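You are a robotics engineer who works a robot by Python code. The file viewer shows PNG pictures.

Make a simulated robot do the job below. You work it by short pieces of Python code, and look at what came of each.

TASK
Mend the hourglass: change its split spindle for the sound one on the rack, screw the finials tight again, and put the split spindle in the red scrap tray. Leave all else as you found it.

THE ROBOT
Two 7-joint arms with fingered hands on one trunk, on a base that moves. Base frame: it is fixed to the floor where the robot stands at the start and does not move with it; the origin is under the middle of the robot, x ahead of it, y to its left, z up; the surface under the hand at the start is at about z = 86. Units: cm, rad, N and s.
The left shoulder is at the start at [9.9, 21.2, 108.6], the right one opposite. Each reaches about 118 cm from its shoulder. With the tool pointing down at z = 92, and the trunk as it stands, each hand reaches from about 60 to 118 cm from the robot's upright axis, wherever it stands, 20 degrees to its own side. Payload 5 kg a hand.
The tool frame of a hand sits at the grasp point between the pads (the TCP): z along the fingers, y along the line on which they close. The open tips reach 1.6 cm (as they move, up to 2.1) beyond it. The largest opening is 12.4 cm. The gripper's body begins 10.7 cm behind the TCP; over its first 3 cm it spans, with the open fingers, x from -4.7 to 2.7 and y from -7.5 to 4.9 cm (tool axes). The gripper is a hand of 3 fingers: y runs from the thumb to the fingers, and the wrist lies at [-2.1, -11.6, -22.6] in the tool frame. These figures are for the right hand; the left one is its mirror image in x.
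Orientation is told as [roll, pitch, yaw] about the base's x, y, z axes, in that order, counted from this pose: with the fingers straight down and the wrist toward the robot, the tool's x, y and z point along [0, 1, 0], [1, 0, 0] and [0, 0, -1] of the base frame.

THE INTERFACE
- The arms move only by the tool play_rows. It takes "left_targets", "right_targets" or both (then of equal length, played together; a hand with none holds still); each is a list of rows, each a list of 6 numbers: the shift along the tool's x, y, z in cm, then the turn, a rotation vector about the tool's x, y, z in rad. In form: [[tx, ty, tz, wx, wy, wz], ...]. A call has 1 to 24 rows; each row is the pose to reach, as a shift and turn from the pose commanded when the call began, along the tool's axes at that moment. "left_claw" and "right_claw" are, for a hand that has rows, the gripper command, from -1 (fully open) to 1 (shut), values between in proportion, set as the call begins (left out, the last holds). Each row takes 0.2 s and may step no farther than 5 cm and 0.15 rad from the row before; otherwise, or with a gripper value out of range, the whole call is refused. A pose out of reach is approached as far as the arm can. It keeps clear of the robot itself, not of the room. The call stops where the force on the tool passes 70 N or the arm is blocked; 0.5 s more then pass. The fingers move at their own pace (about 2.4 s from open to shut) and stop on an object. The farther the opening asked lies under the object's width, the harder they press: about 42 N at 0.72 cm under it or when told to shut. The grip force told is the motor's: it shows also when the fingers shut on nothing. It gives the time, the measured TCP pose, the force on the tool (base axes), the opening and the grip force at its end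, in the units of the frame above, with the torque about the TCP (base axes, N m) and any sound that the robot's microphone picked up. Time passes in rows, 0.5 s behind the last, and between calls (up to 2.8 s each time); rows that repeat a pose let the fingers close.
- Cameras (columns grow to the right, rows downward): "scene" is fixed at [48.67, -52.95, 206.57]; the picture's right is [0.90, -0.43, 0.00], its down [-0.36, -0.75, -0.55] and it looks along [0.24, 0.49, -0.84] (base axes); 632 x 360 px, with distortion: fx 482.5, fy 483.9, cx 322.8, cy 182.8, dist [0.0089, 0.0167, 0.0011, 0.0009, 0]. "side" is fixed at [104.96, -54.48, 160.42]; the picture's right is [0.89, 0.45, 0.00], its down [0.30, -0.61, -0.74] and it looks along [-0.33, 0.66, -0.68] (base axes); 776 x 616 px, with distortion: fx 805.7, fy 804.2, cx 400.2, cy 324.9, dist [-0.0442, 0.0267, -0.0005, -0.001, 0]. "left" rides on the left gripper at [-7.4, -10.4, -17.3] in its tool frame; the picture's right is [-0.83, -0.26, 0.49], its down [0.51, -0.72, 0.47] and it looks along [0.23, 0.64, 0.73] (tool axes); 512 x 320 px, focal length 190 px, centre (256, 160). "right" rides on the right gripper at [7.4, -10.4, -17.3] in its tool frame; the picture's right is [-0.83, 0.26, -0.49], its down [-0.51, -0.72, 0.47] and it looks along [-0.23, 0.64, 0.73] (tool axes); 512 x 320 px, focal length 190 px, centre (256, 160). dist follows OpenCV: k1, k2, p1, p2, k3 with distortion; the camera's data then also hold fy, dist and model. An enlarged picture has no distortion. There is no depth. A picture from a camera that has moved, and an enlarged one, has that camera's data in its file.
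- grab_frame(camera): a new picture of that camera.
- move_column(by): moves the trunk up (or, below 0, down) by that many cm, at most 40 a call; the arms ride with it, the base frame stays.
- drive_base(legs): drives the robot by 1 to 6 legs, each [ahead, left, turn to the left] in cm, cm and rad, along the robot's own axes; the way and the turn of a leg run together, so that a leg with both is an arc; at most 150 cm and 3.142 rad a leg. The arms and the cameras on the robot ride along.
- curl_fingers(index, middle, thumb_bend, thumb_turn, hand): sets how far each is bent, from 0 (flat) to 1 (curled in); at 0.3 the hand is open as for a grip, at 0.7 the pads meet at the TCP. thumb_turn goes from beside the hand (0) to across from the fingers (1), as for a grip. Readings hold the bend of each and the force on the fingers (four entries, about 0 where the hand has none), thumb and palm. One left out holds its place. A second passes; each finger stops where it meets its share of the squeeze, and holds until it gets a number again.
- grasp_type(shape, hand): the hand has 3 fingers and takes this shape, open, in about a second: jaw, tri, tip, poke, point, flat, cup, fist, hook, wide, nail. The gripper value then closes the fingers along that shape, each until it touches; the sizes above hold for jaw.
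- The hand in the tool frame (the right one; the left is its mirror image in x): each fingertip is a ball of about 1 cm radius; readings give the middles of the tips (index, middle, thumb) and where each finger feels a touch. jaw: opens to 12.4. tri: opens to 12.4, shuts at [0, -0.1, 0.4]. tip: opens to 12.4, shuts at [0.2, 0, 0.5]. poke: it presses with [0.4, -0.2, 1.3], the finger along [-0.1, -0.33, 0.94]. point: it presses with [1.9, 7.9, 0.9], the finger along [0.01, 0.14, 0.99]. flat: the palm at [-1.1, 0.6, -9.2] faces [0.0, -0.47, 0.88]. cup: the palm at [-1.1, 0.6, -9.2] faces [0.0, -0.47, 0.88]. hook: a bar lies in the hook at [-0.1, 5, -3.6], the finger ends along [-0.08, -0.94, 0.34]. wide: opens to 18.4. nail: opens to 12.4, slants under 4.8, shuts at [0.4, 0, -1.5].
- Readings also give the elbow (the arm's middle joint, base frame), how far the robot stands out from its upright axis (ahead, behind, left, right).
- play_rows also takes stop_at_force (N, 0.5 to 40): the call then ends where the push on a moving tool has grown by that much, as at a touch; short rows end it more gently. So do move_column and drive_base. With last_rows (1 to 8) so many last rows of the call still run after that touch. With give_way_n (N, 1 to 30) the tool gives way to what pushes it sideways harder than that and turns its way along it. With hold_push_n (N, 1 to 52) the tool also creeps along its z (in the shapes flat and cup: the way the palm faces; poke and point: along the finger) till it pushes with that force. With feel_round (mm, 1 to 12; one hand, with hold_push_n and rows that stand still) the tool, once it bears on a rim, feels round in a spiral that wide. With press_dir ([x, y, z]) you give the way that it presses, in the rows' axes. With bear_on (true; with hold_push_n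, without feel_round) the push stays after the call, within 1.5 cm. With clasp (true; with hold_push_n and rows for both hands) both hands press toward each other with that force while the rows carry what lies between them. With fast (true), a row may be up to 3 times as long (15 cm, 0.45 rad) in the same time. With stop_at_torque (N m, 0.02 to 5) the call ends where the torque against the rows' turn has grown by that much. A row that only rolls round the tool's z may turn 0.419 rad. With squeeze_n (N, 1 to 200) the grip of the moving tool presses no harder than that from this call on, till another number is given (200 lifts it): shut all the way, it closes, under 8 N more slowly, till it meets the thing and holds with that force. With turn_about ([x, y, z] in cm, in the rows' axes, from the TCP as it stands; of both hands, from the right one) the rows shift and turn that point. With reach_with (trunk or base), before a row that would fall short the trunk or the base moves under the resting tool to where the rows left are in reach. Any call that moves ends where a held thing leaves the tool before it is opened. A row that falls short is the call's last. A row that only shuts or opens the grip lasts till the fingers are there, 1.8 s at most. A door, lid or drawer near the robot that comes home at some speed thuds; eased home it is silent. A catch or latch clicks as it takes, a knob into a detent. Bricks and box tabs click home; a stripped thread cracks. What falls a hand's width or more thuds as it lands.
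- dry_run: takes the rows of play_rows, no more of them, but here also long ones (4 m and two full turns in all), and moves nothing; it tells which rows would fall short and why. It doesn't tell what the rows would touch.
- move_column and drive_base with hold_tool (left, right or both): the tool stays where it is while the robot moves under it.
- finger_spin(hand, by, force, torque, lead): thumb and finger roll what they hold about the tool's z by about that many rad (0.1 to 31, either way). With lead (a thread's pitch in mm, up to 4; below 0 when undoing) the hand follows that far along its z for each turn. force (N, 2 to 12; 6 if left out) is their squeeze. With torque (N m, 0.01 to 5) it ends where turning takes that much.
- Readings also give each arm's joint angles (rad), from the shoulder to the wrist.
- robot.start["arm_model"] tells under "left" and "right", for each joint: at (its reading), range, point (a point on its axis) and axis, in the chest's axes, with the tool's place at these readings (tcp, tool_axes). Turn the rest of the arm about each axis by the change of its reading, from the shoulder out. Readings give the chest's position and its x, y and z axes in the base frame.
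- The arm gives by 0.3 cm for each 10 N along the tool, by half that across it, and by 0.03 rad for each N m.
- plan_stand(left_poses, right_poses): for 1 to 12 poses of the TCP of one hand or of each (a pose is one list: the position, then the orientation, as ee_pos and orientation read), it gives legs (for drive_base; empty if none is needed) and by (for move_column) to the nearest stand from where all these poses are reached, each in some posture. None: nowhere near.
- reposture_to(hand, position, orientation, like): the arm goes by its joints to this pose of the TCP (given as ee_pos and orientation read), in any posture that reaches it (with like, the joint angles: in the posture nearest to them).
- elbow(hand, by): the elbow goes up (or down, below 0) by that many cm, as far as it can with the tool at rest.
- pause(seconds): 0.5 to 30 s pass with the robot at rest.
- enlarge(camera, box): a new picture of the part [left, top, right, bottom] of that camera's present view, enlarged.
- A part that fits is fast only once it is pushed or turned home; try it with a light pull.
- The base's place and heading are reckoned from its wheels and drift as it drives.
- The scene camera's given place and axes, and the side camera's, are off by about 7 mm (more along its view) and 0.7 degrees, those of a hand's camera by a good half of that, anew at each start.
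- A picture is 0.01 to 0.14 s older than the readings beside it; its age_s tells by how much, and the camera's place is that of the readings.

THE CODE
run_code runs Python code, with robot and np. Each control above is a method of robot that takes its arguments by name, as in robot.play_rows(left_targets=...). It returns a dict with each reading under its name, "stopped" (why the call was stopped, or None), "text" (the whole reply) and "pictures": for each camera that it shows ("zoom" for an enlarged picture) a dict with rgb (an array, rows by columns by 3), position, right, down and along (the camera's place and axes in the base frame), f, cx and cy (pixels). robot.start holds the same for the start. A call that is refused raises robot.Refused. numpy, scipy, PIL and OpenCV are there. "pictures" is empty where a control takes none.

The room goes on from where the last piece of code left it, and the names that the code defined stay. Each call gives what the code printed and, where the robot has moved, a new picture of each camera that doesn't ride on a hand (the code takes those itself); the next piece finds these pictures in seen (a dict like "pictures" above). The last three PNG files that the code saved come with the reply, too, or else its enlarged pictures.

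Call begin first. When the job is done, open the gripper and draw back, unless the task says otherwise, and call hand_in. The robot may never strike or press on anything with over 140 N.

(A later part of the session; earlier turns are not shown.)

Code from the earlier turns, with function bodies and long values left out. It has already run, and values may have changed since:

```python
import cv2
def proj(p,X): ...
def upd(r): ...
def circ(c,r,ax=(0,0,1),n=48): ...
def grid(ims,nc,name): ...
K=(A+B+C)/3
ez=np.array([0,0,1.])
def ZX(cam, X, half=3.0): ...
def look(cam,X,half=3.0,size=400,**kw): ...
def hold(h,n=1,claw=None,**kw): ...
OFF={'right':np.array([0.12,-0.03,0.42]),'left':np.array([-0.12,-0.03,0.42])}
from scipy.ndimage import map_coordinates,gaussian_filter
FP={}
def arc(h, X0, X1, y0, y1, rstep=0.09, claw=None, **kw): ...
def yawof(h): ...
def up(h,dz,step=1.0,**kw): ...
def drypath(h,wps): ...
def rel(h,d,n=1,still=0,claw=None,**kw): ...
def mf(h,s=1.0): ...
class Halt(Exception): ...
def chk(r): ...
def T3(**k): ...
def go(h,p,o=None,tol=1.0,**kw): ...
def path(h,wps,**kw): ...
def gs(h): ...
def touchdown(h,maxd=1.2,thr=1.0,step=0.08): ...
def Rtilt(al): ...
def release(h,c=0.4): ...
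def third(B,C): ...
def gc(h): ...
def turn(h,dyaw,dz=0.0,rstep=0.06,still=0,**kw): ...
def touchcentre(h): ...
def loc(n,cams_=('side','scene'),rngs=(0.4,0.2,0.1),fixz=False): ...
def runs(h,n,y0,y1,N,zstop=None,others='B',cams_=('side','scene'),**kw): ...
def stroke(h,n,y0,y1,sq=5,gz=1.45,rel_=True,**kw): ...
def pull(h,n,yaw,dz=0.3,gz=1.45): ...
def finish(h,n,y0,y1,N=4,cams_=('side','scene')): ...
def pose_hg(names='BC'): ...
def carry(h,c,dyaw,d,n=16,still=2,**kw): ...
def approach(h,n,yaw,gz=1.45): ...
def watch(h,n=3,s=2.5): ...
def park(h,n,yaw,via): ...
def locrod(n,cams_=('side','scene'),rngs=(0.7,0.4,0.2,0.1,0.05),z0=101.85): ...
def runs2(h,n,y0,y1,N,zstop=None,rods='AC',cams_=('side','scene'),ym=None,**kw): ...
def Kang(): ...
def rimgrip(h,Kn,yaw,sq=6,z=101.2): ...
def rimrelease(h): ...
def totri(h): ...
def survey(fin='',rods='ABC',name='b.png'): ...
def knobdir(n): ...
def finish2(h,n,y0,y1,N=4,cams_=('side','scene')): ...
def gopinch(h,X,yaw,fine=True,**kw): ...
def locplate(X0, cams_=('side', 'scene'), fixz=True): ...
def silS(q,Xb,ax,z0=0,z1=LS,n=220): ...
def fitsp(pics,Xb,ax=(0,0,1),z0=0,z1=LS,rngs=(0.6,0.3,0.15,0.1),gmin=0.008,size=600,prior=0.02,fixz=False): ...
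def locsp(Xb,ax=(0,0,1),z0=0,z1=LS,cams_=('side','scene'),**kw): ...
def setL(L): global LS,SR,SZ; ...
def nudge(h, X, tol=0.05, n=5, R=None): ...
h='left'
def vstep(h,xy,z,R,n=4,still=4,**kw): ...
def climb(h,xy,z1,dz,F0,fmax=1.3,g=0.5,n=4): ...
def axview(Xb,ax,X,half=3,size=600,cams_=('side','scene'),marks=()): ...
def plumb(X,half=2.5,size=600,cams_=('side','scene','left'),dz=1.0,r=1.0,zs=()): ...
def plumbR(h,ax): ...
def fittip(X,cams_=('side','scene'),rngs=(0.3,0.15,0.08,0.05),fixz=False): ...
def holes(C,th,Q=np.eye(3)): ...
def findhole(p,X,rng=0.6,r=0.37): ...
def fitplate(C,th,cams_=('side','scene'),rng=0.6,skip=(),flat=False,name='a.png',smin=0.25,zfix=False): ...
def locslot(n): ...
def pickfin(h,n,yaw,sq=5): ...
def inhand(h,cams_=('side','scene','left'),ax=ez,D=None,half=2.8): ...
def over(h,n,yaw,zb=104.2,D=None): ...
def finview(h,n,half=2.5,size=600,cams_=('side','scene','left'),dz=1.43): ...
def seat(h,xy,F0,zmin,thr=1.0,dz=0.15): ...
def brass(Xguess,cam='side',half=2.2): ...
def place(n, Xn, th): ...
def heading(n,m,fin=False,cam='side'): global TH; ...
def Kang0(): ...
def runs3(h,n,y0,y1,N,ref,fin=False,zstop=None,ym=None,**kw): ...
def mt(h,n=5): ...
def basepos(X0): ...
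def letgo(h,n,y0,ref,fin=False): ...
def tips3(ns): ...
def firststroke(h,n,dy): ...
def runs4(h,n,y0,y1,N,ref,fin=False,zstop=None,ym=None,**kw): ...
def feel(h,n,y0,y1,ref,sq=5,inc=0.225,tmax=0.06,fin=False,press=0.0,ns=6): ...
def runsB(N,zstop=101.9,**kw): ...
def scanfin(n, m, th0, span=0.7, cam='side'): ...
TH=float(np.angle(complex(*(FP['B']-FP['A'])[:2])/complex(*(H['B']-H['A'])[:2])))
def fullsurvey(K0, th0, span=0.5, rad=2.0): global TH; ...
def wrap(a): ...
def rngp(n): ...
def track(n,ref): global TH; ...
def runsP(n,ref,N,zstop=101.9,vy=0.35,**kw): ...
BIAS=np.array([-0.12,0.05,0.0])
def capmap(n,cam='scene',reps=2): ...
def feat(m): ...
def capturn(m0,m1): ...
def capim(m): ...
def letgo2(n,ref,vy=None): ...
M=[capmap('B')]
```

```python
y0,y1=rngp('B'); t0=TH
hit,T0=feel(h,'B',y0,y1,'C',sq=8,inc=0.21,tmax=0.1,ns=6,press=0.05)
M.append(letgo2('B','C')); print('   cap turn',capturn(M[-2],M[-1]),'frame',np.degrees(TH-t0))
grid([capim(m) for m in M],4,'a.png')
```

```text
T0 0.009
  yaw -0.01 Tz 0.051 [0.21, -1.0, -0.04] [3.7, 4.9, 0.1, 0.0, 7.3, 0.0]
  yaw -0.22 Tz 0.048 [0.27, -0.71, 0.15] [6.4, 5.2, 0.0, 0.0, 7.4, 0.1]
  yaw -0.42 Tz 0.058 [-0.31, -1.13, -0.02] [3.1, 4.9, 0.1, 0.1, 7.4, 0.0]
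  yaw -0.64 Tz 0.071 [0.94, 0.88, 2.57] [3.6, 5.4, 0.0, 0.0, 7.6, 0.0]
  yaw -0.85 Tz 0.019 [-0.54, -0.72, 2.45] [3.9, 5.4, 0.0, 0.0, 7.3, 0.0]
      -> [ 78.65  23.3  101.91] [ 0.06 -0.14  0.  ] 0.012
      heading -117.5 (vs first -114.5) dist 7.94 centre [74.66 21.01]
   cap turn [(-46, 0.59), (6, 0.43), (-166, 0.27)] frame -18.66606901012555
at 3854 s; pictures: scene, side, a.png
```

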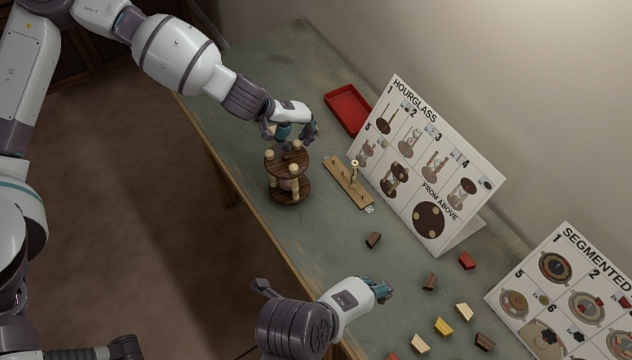

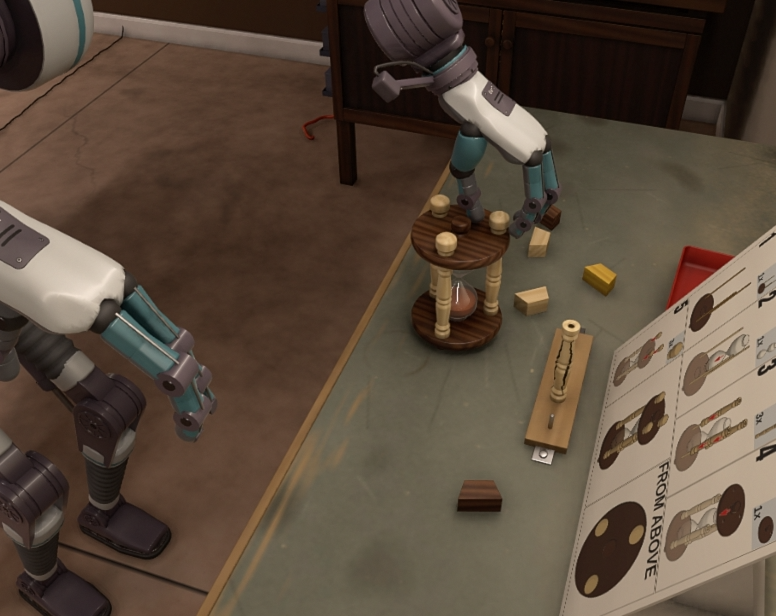

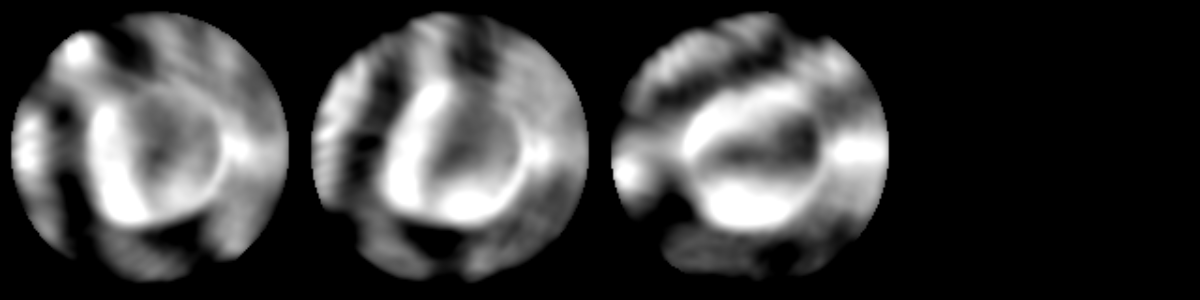

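```python
up(h,3,step=0.8); up(h,8,step=2); go(h,[74,38,116],[0,0,-0.8],step=3)
Kn,a=fullsurvey(sum(FP.values())/3,TH,span=0.15,rad=0.8)
print([round(np.degrees(np.arctan2(*(FP[n]-Kn)[1::-1])),1) for n in 'ABC'])
yw=np.arctan2(*(FP['C']-Kn)[1::-1])-np.radians(35); print(yw)
print(drypath(h,[(Kn+115*ez,[0,0,-1.5]),(Kn+115*ez,[0,0,yw]),(Kn+101.6*ez,[0,0,yw]),((Kn+K)/2*[1,1,0]+101.6*ez,[0,0,yw+1]),(K*[1,1,0]+101.6*ez,[0,0,yw+2])]))
OFF[h]=np.array([0.28,-0.1,0.05]); P=Kn+[-0.1,0.05,101.55]
chk(gopinch(h,P+14*ez,yw,step=3,fine=False))
upd(robot.grasp_type(shape='wide',hand=h)); hold(h,6,-0.55)
chk(gopinch(h,P+4*ez,yw,step=1.5)); chk(gopinch(h,P,yw,step=0.6,stop_at_force=2.5)); print(nudge(h,P,tol=0.1)); F0=mf(h); print(F0)
grid([look(c,Kn+99*ez,10,600) for c in ('side','scene','left')],3,'a.png')
```

```text
score 0.73
A [ 70.69  23.35 101.87] 0.012
B [ 78.64  23.33 101.88] 0.011
C [ 74.66  16.44 101.86] 0.012
[np.float64(7.96), np.float64(7.96), np.float64(7.97)]
K [74.66 21.04  0.  ] moved [0.64 6.58] turned -114.5
[np.float64(149.8), np.float64(29.9), np.float64(-90.1)]
-2.182888770711307
every row is in reach
[ 0.01 -0.07 -0.05]
[-0.09  0.1  -0.13]
at 3878 s; pictures: scene, side, b.png, a.png
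```

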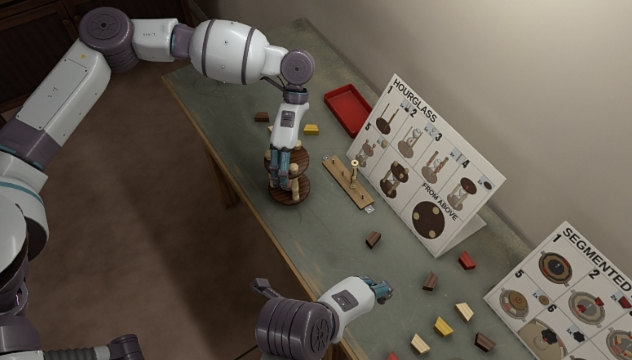

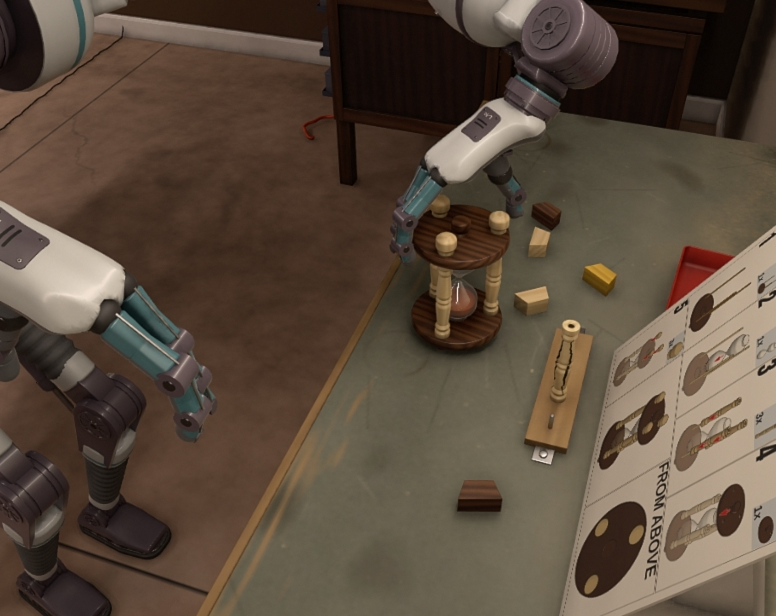

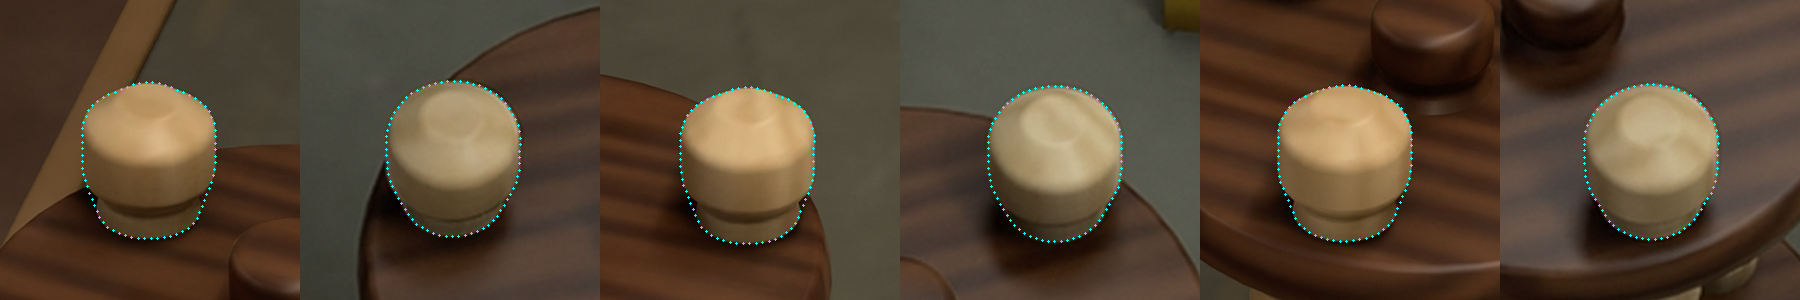

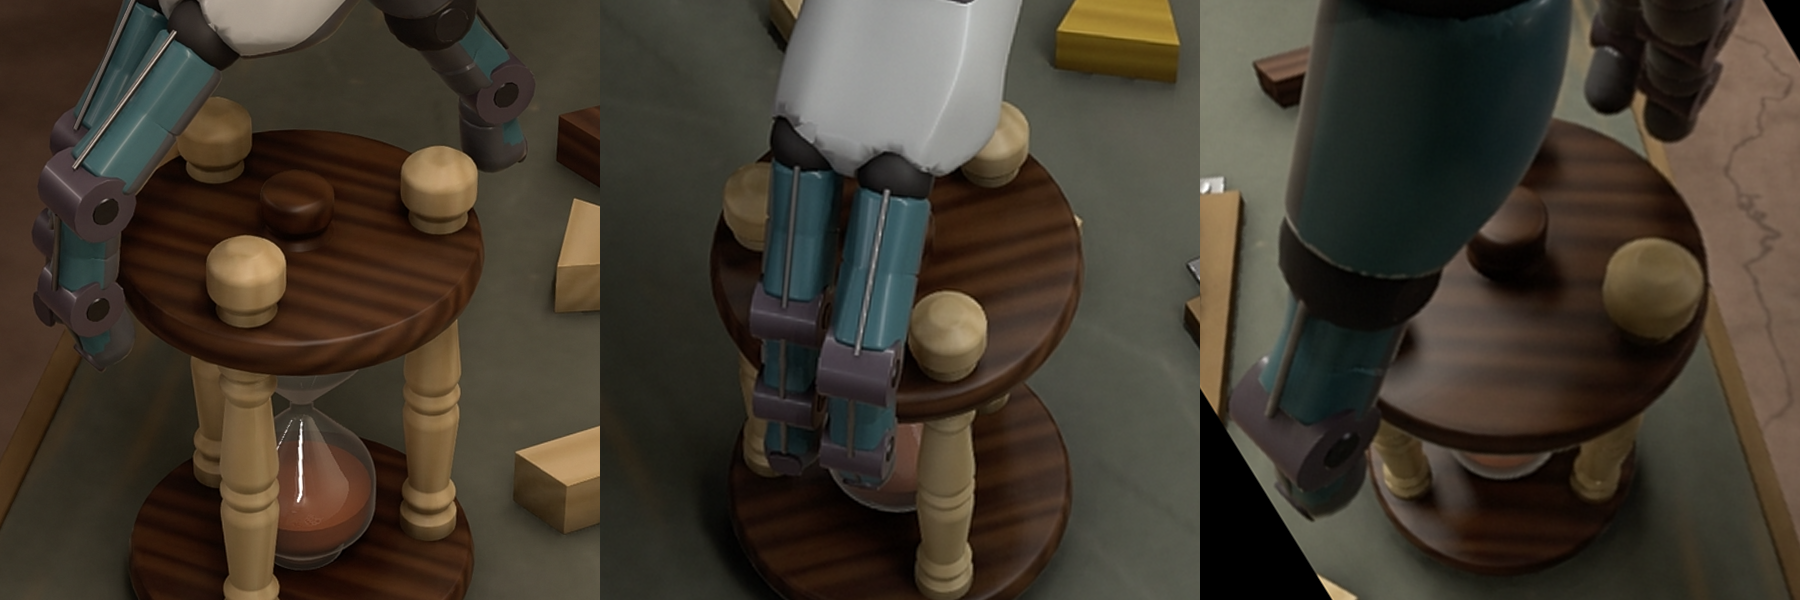

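```python
P=Kn+[-0.1,0.05,101.3]; print(nudge(h,P,tol=0.1))
for c_ in (-0.42,-0.35,-0.29,-0.23,-0.17,-0.1):
    r=hold(h,5,c_,squeeze_n=5); f=np.array(r[h+'_mean force'])-F0; print(c_,r[h+'_gripper_width'],r[h+'_fingertips'],r[h+'_finger forces'],r.get(h+'_touch'),f)
    if min(r[h+'_finger forces'][4],sum(r[h+'_finger forces'][:2]))>3 or abs(f[2])>3.5: break
print(gc(h)); print(loc('C')[:2],FP['C'])
grid([look(c,Kn+97*ez,11,600) for c in ('side','scene','left')],3,'a.png')
```

```text
[0.03 0.04 0.07]
-0.42 12.95 [[-0.8, 7.37, 0.32], [1.51, 7.53, 0.29], [-0.03, -7.59, -0.04]] [0.0, 0.0, 0.1, 0.0, 0.0, 0.0] None [-0.12 -0.27  0.49]
-0.35 11.59 [[-0.84, 6.76, 0.44], [1.53, 7.1, 0.52], [-0.03, -7.31, 0.23]] [0.0, 0.1, 0.1, 0.0, 0.1, 0.0] None [-0.32  0.46  2.81]
-0.29 11.84 [[-0.84, 6.76, 0.44], [1.46, 6.84, 0.5], [-0.09, -6.93, 0.35]] [0.1, 0.0, 0.0, 0.0, 0.0, 0.1] None [-1.09  0.67  7.2 ]
[ 74.39  21.06 101.51]
(array([ 74.67,  16.44, 101.86]), np.float64(0.012262355598521285)) [ 74.66  16.44 101.86]
at 3885 s; pictures: scene, side, a.png
```

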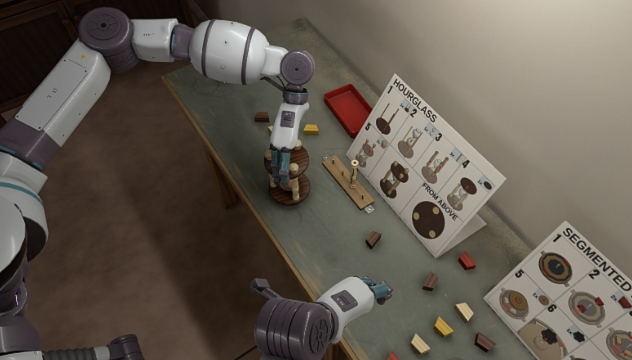

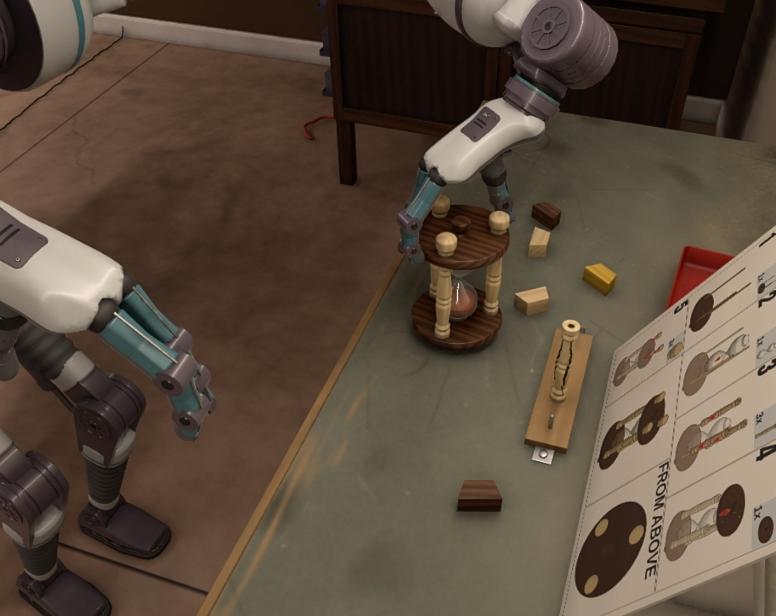

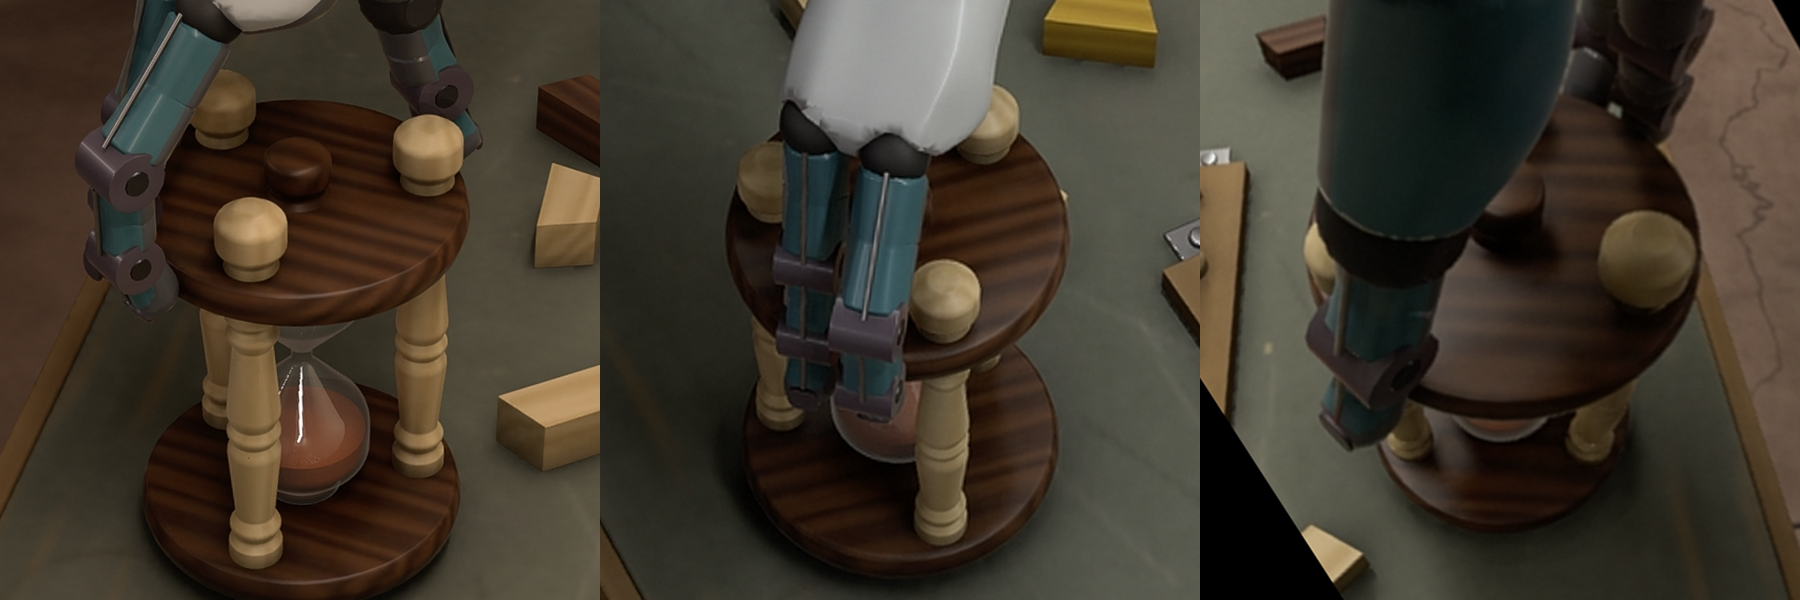

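```python
rel(h,[0,0,0.06],1,4); print(mf(h)-F0)
Kc_=Kn.copy(); tgt=K*[1,1,0]
def twist(dy,d,n=12):
    global Kc_,TH
    c=gc(h); r=carry(h,c,dy,d,n=n,still=4); f=np.array(r[h+'_mean force'])-F0
    print('yaw %.2f'%yawof(h),gc(h),f,r[h+'_ft_torque'],r[h+'_finger forces'],r['stopped']); Kc_=Kc_+d; TH+=dy; return f
f=twist(0.4,(tgt-Kn)*0.2)
H=holes(Kc_+101.86*ez,TH)
grid([look(c,Kc_+96*ez,11,600,curves=[circ(H[n]+2*ez,1.17,ez,36) for n in 'ABC']+[circ(Kc_+86.3*ez,6.0,ez,72)]) for c in ('side','scene','left')],3,'a.png')
```

```text
[-1.15  1.14  8.01]
   >> ['stopped in row 16 (left hand): the held thing left the tool; the commanded pose is now the measured one']
yaw -1.78 [ 74.48  19.89 101.75] [-0.53  3.89 11.44] [0.61, -0.15, 0.09] [0.1, 0.0, 0.0, 0.0, 0.1, 0.0] stopped in row 16 (left hand): the held thing left the tool; the commanded pose is now the measured one
at 3892 s; pictures: scene, side, a.png
```

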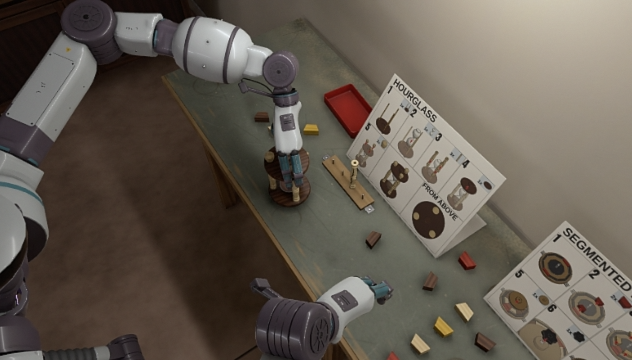

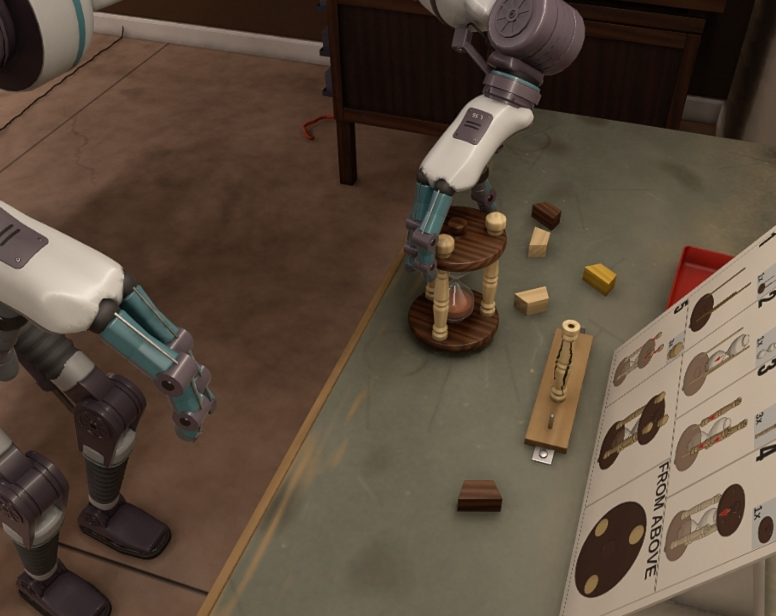

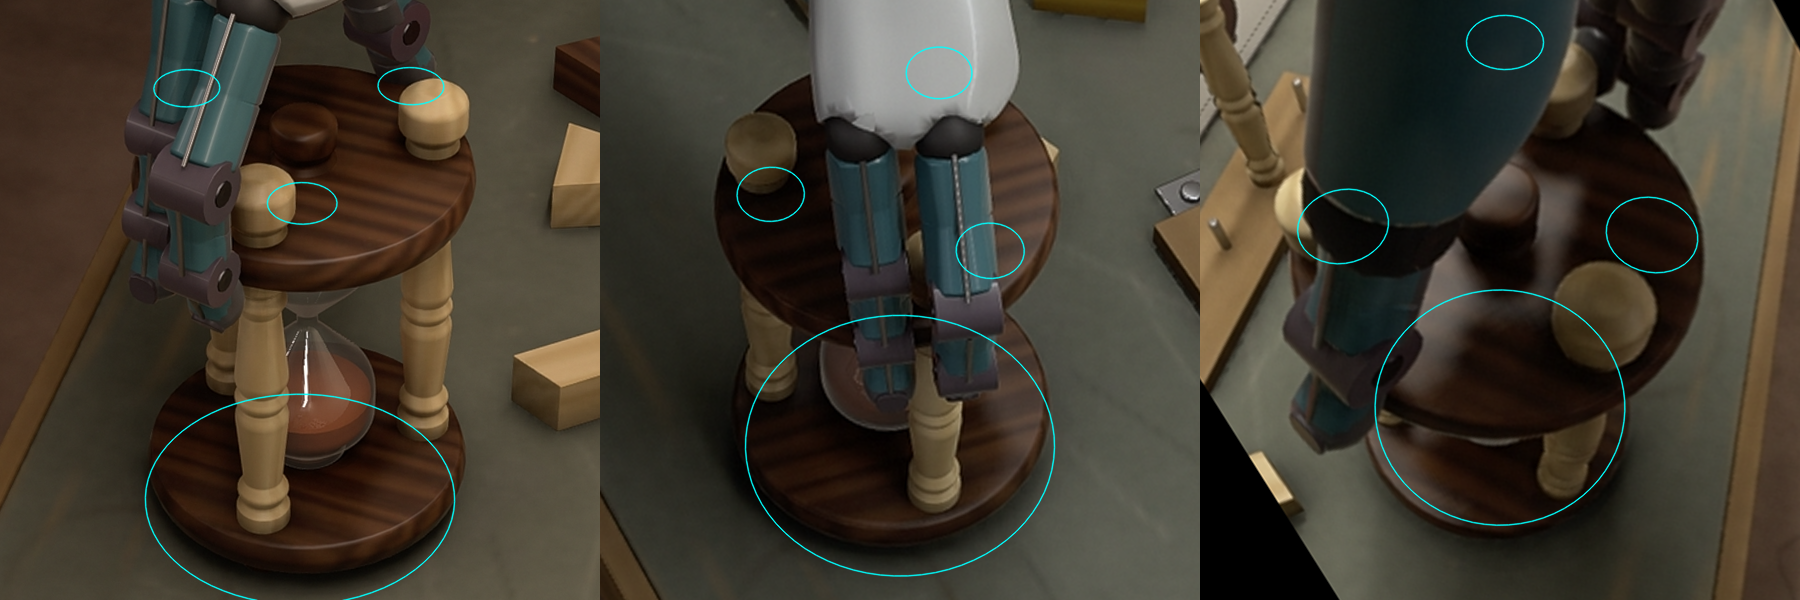

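```python
TH-=0.4
for i in range(3):
    r=rel(h,[0,0.1,0.2],2,4); print(np.array(r[h+'_mean force'])-F0,r[h+'_fingertips'])
    if r[h+'_mean force'][2]<2: break
for c_ in (-0.36,-0.45,-0.58): r=hold(h,4,c_); print(c_,r[h+'_mean force'])
rel(h,[0,0,11],12,1); go(h,[74,38,116],[0,0,-1.2],step=3)
Kn,a=fullsurvey(Kn+[0,-0.5,0],TH,span=0.3,rad=1.2)
print([round(np.degrees(np.arctan2(*(FP[n]-Kn)[1::-1])),1) for n in 'ABC'])
```

```text
[0.27 2.64 4.14] [[-0.97, 6.81, 0.5], [1.64, 6.84, 0.47], [0.06, -7.41, 0.22]]
[0.06 2.03 3.74] [[-0.97, 6.81, 0.5], [1.64, 6.84, 0.47], [0.06, -7.41, 0.22]]
[0.02 1.81 4.49] [[-0.97, 6.81, 0.5], [1.64, 6.84, 0.47], [0.02, -7.27, 0.21]]
-0.36 [-0.12, 0.09, 2.28]
-0.45 [0.16, -0.02, 0.33]
-0.58 [-0.04, 0.05, 0.08]
score 0.73
A [ 70.51  22.5  101.87] 0.012
B [ 78.47  22.47 101.89] 0.012
C [ 74.49  15.59 101.85] 0.011
[np.float64(7.96), np.float64(7.95), np.float64(7.96)]
K [74.49 20.19  0.  ] moved [0.46 5.72] turned -114.5
[np.float64(149.8), np.float64(29.8), np.float64(-90.1)]
at 3905 s; pictures: scene, side, b.png
```

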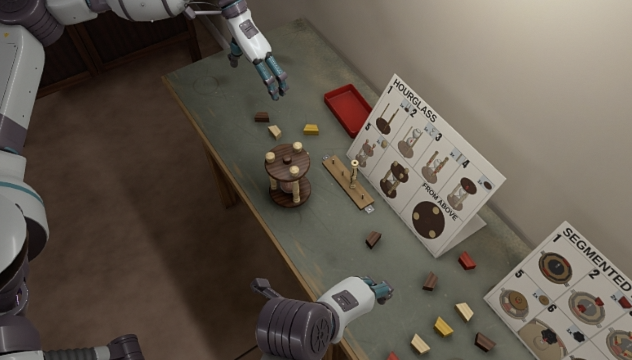

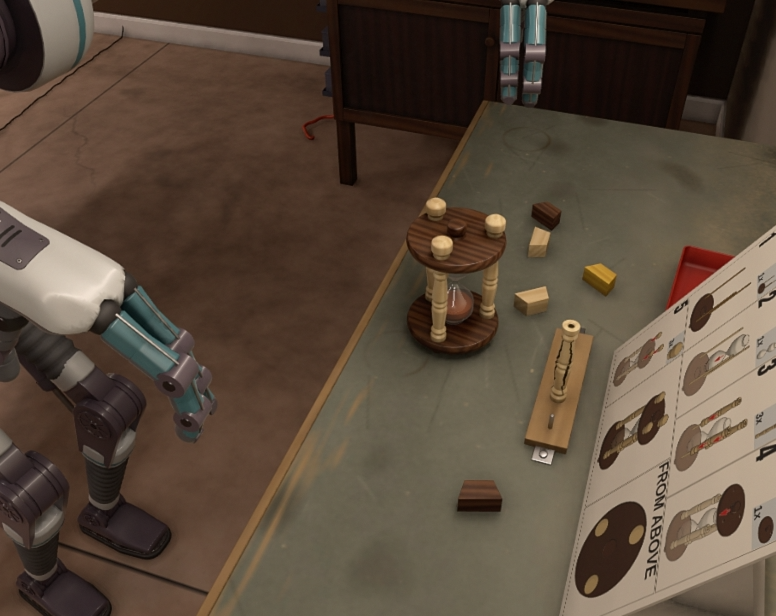

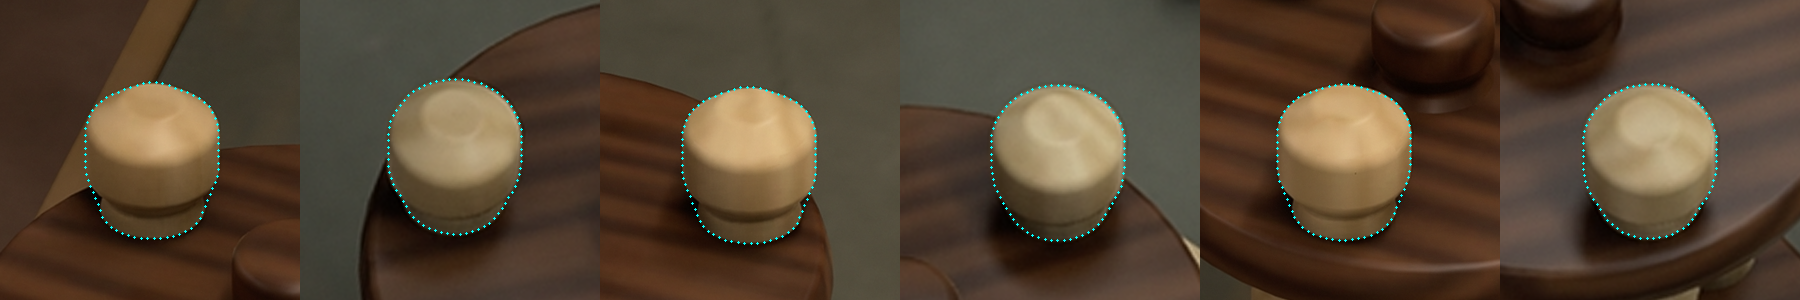

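```python
yw=np.arctan2(*(FP['C']-Kn)[1::-1])-np.radians(38)
rimgrip(h,Kn+[-0.08,0.05,0],yw,sq=6,z=101.1); F0=np.zeros(3)
watch(h,1,1.0); print(gc(h))
Kc_=Kn.copy()
def showK(name='a.png'):
    H=holes(Kc_+101.86*ez,TH)
    grid([look(c,Kc_+96*ez,11,600,curves=[circ(H[n]+2*ez,1.17,ez,36) for n in 'ABC']+[circ(Kc_+88.45*ez,5.8,ez,72)]) for c in ('side','scene','left')],3,name)
showK()
```

```text
[-0.05 -0.02 -0.18]
[ 0.08  2.56 11.  ] [None, None, [-0.12, -6.54, 0.09]]
  grip 11.16 [[-0.92, 5.98, 0.47], [1.58, 6.09, 0.42], [-0.07, -7.3, 0.15]] [0.1, 0.1, 0.0, 0.1, 3.0, 0.0]
  w 11.16 [[-0.92, 5.98, 0.47], [1.62, 6.22, 0.44], [-0.07, -7.3, 0.15]] None [0.0, 0.0, 0.1, 0.0, 0.1, 0.0] None
[ 74.42  20.24 101.69]
at 3927 s; pictures: scene, side, a.png
```

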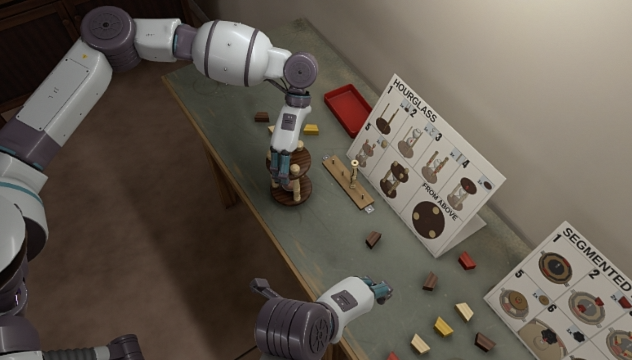

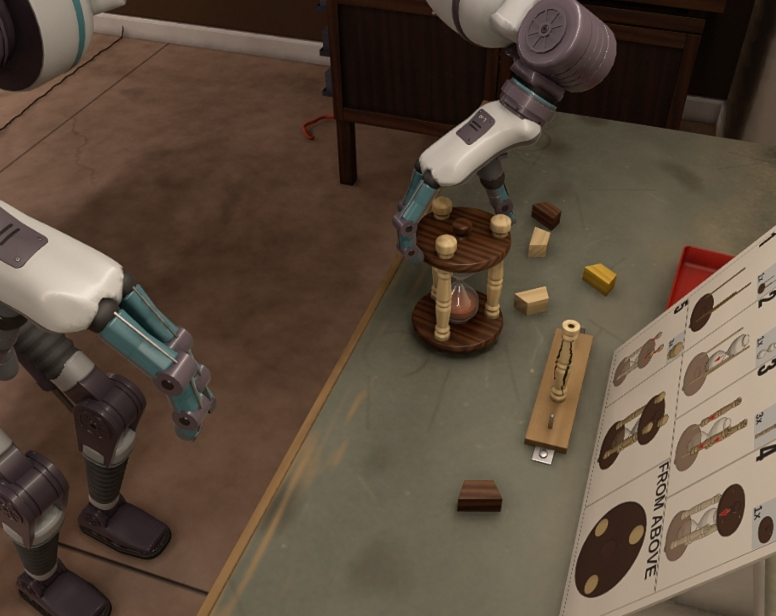

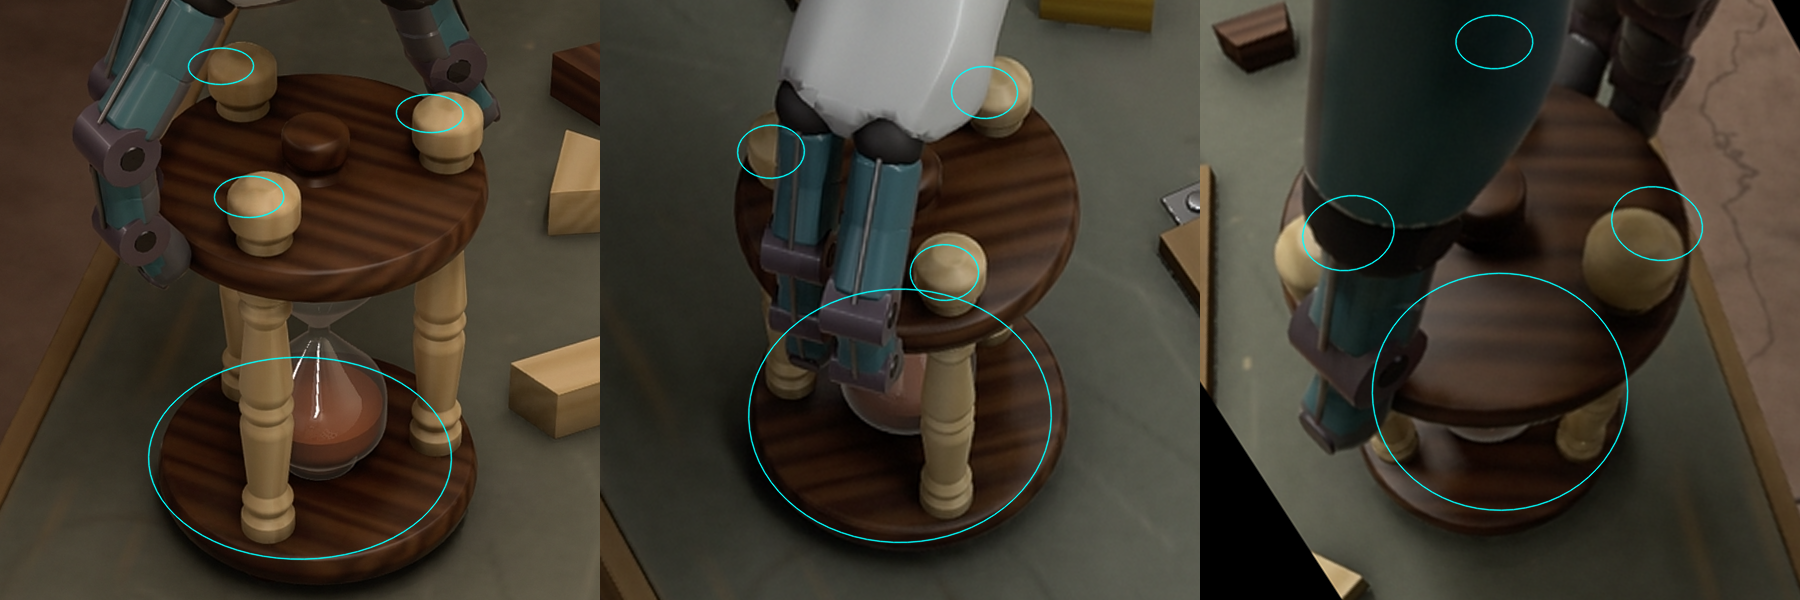

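```python
Kc_=np.array([74.95,20.7,0]); t0=TH
r=rel(h,[0,0,0.15],2,4); print(r[h+'_mean force'])
f=twist(0.5,np.array([-0.25,-1.5,0]),n=16); TH=t0
showK()
```

```text
[-0.66, 2.74, 10.28]
yaw -1.74 [ 74.29  18.79 101.8 ] [0.21 2.59 7.84] [0.66, -0.08, -0.01] [0.1, 0.0, 0.0, 0.0, 0.0, 0.0] None
at 3935 s; pictures: scene, side, a.png
```

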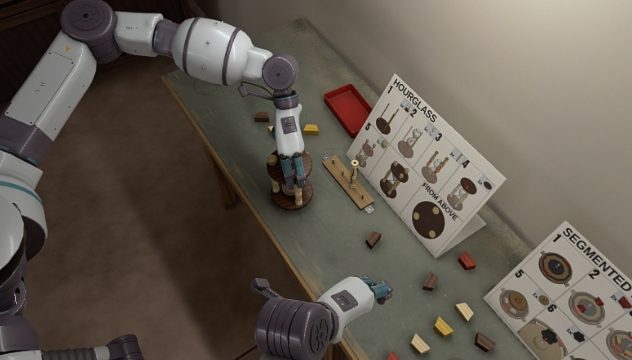

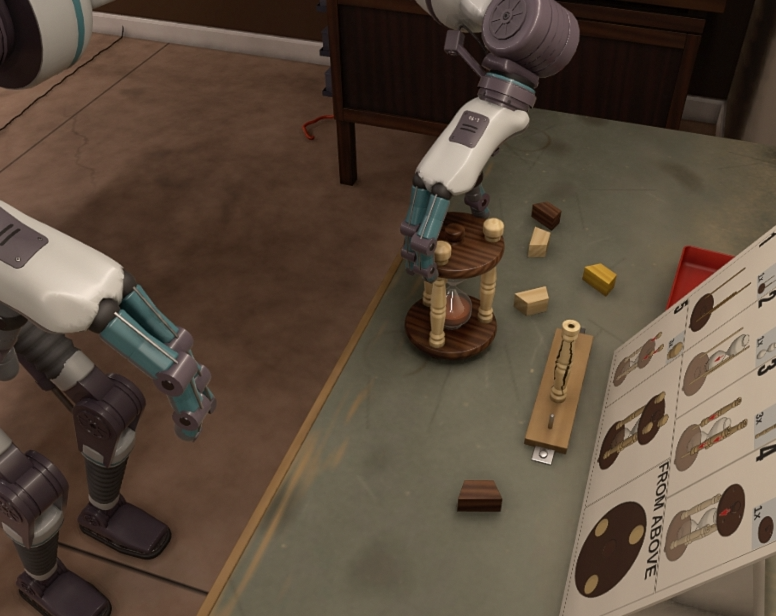

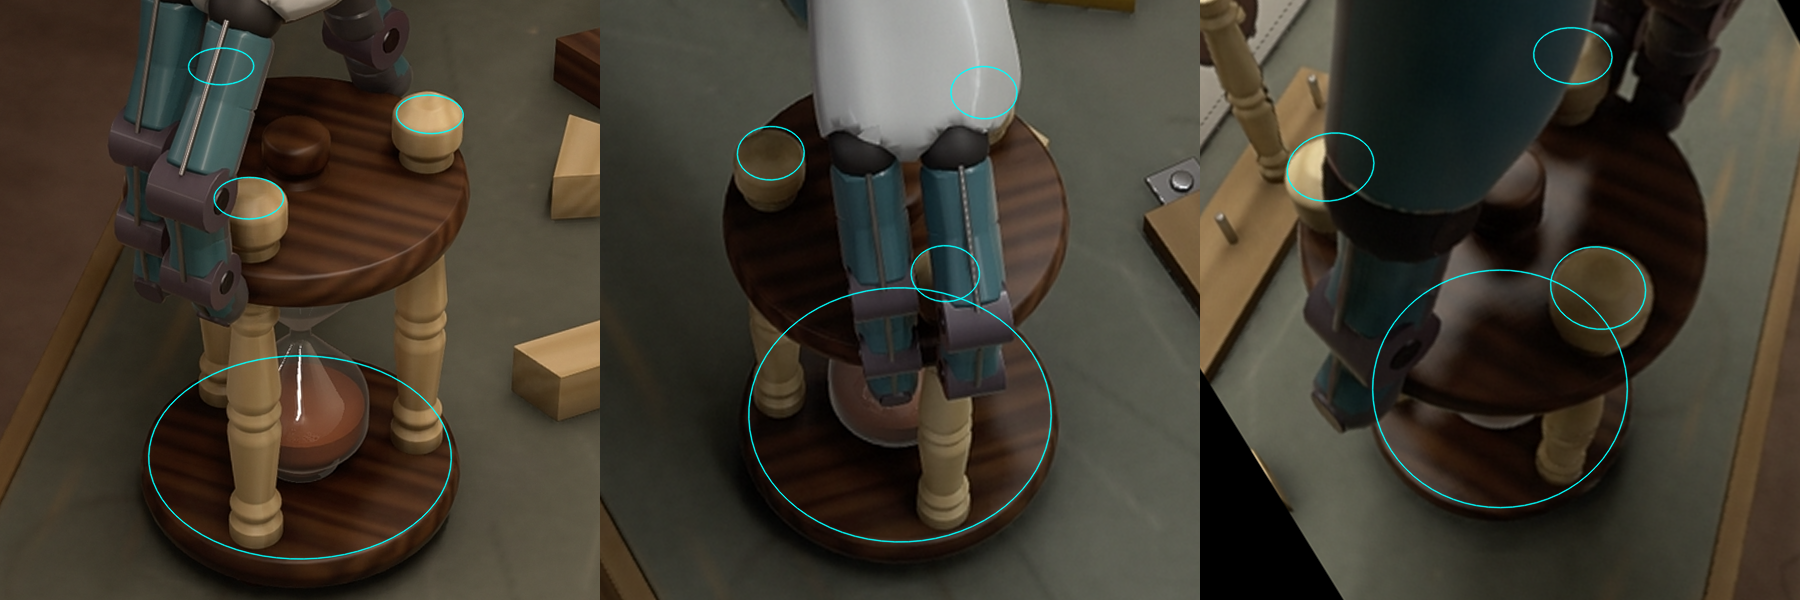

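```python
d=(tgt-Kc_)/2
f=twist(0.0,d,n=14)
print(loc('B')[:2] if False else '')
if 3<f[2]<14: f=twist(0.0,d,n=14)
showK()
```

```text
yaw -1.74 [ 73.86  16.48 101.97] [-1.38  2.83  9.4 ] [0.74, -0.11, 0.04] [0.0, 0.0, 0.1, 0.0, 0.1, 0.0] None

yaw -1.74 [ 73.61  14.06 101.86] [0.16 3.47 7.73] [0.48, -0.09, 0.03] [0.0, 0.0, 0.0, 0.0, 0.0, 0.0] None
at 3943 s; pictures: scene, side, a.png
```

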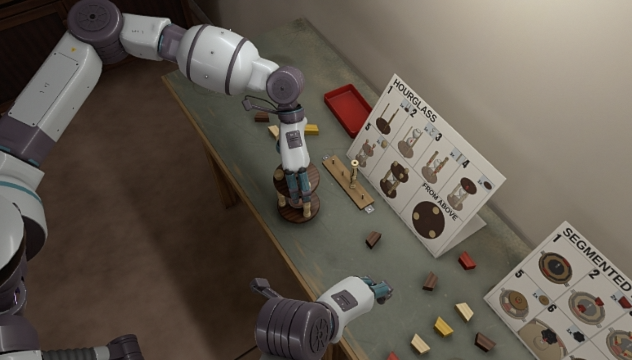

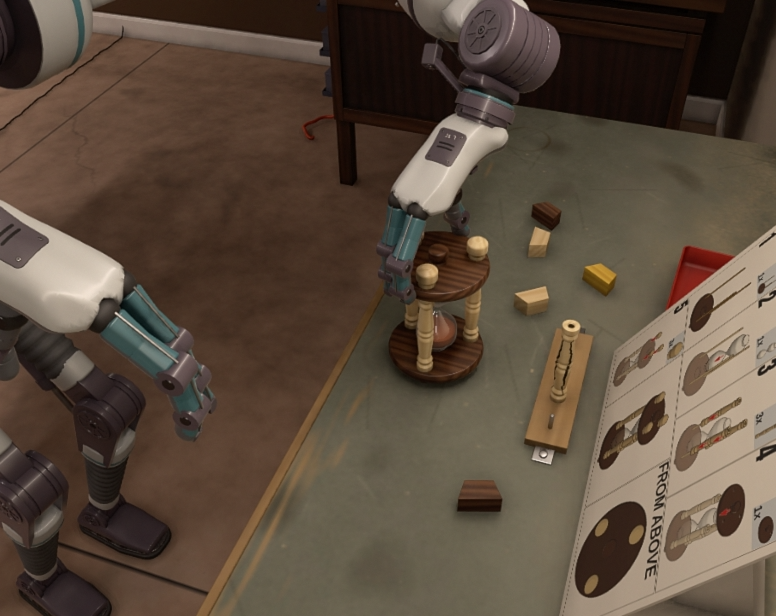

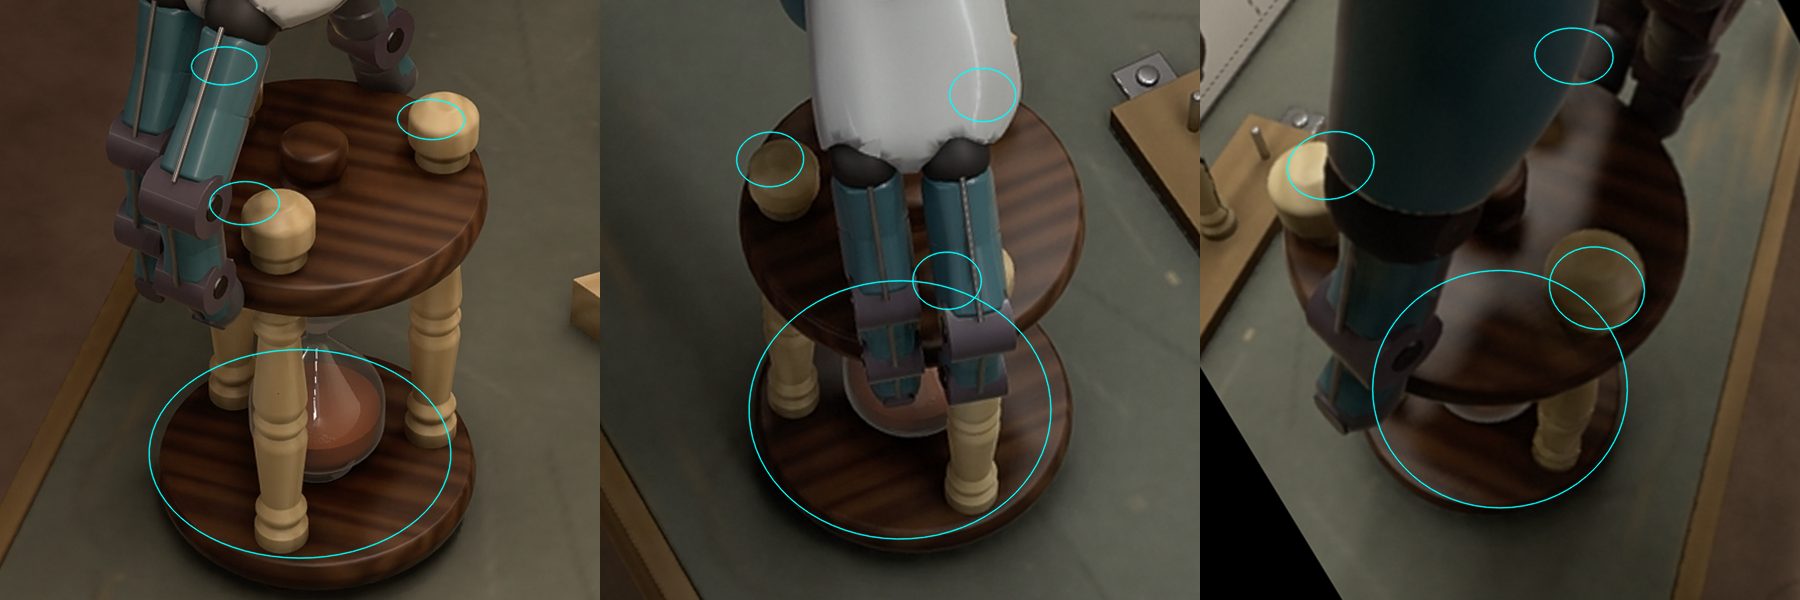

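```python
for i in range(3):
    r=rel(h,[0.05,0.08,0.2],2,4); print(r[h+'_mean force'],r[h+'_fingertips'])
    if r[h+'_mean force'][2]<2: break
for c_ in (-0.2,-0.3,-0.38,-0.46,-0.58): r=hold(h,4,c_); print(c_,r[h+'_mean force'])
rel(h,[0,0,11],12,1); go(h,[74,36,116],[0,0,-1.2],step=3)
Kn,a=fullsurvey(Kc_+[0.5,0,0],TH,span=0.45,rad=1.4)
print([round(np.degrees(np.arctan2(*(FP[n]-Kn)[1::-1])),1) for n in 'ABC'])
```

```text
[0.0, 2.99, 7.82] [[-0.77, 5.91, 0.49], [1.62, 6.22, 0.44], [0.0, -7.19, 0.2]]
STOPPED: stopped in row 5 (left hand): the held thing left the tool; the commanded pose is now the measured one
   >> ['stopped in row 5 (left hand): the held thing left the tool; the commanded pose is now the measured one']
[-1.2, 1.93, 10.29] [[-0.76, 5.41, 0.61], [1.58, 5.72, 0.53], [0.0, -5.92, 0.49]]
[-0.47, 0.52, 3.16] [[-0.76, 4.63, 0.55], [1.58, 4.73, 0.43], [-0.02, -4.84, 0.31]]
-0.2 [-0.13, -0.4, 0.33]
-0.3 [-0.13, -0.93, 0.12]
-0.38 [-0.08, -1.11, 1.09]
-0.46 [0.01, -0.12, 0.12]
-0.58 [-0.05, 0.02, -0.29]
score 0.71
A [ 71.62  15.32 101.85] 0.012
B [ 79.59  15.42 101.87] 0.012
C [ 75.71   8.47 101.84] 0.012
[np.float64(7.97), np.float64(7.96), np.float64(7.98)]
K [75.64 13.07  0.  ] moved [ 1.61 -1.39] turned -113.5
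[np.float64(150.8), np.float64(30.8), np.float64(-89.1)]
at 3965 s; pictures: scene, side, b.png
```

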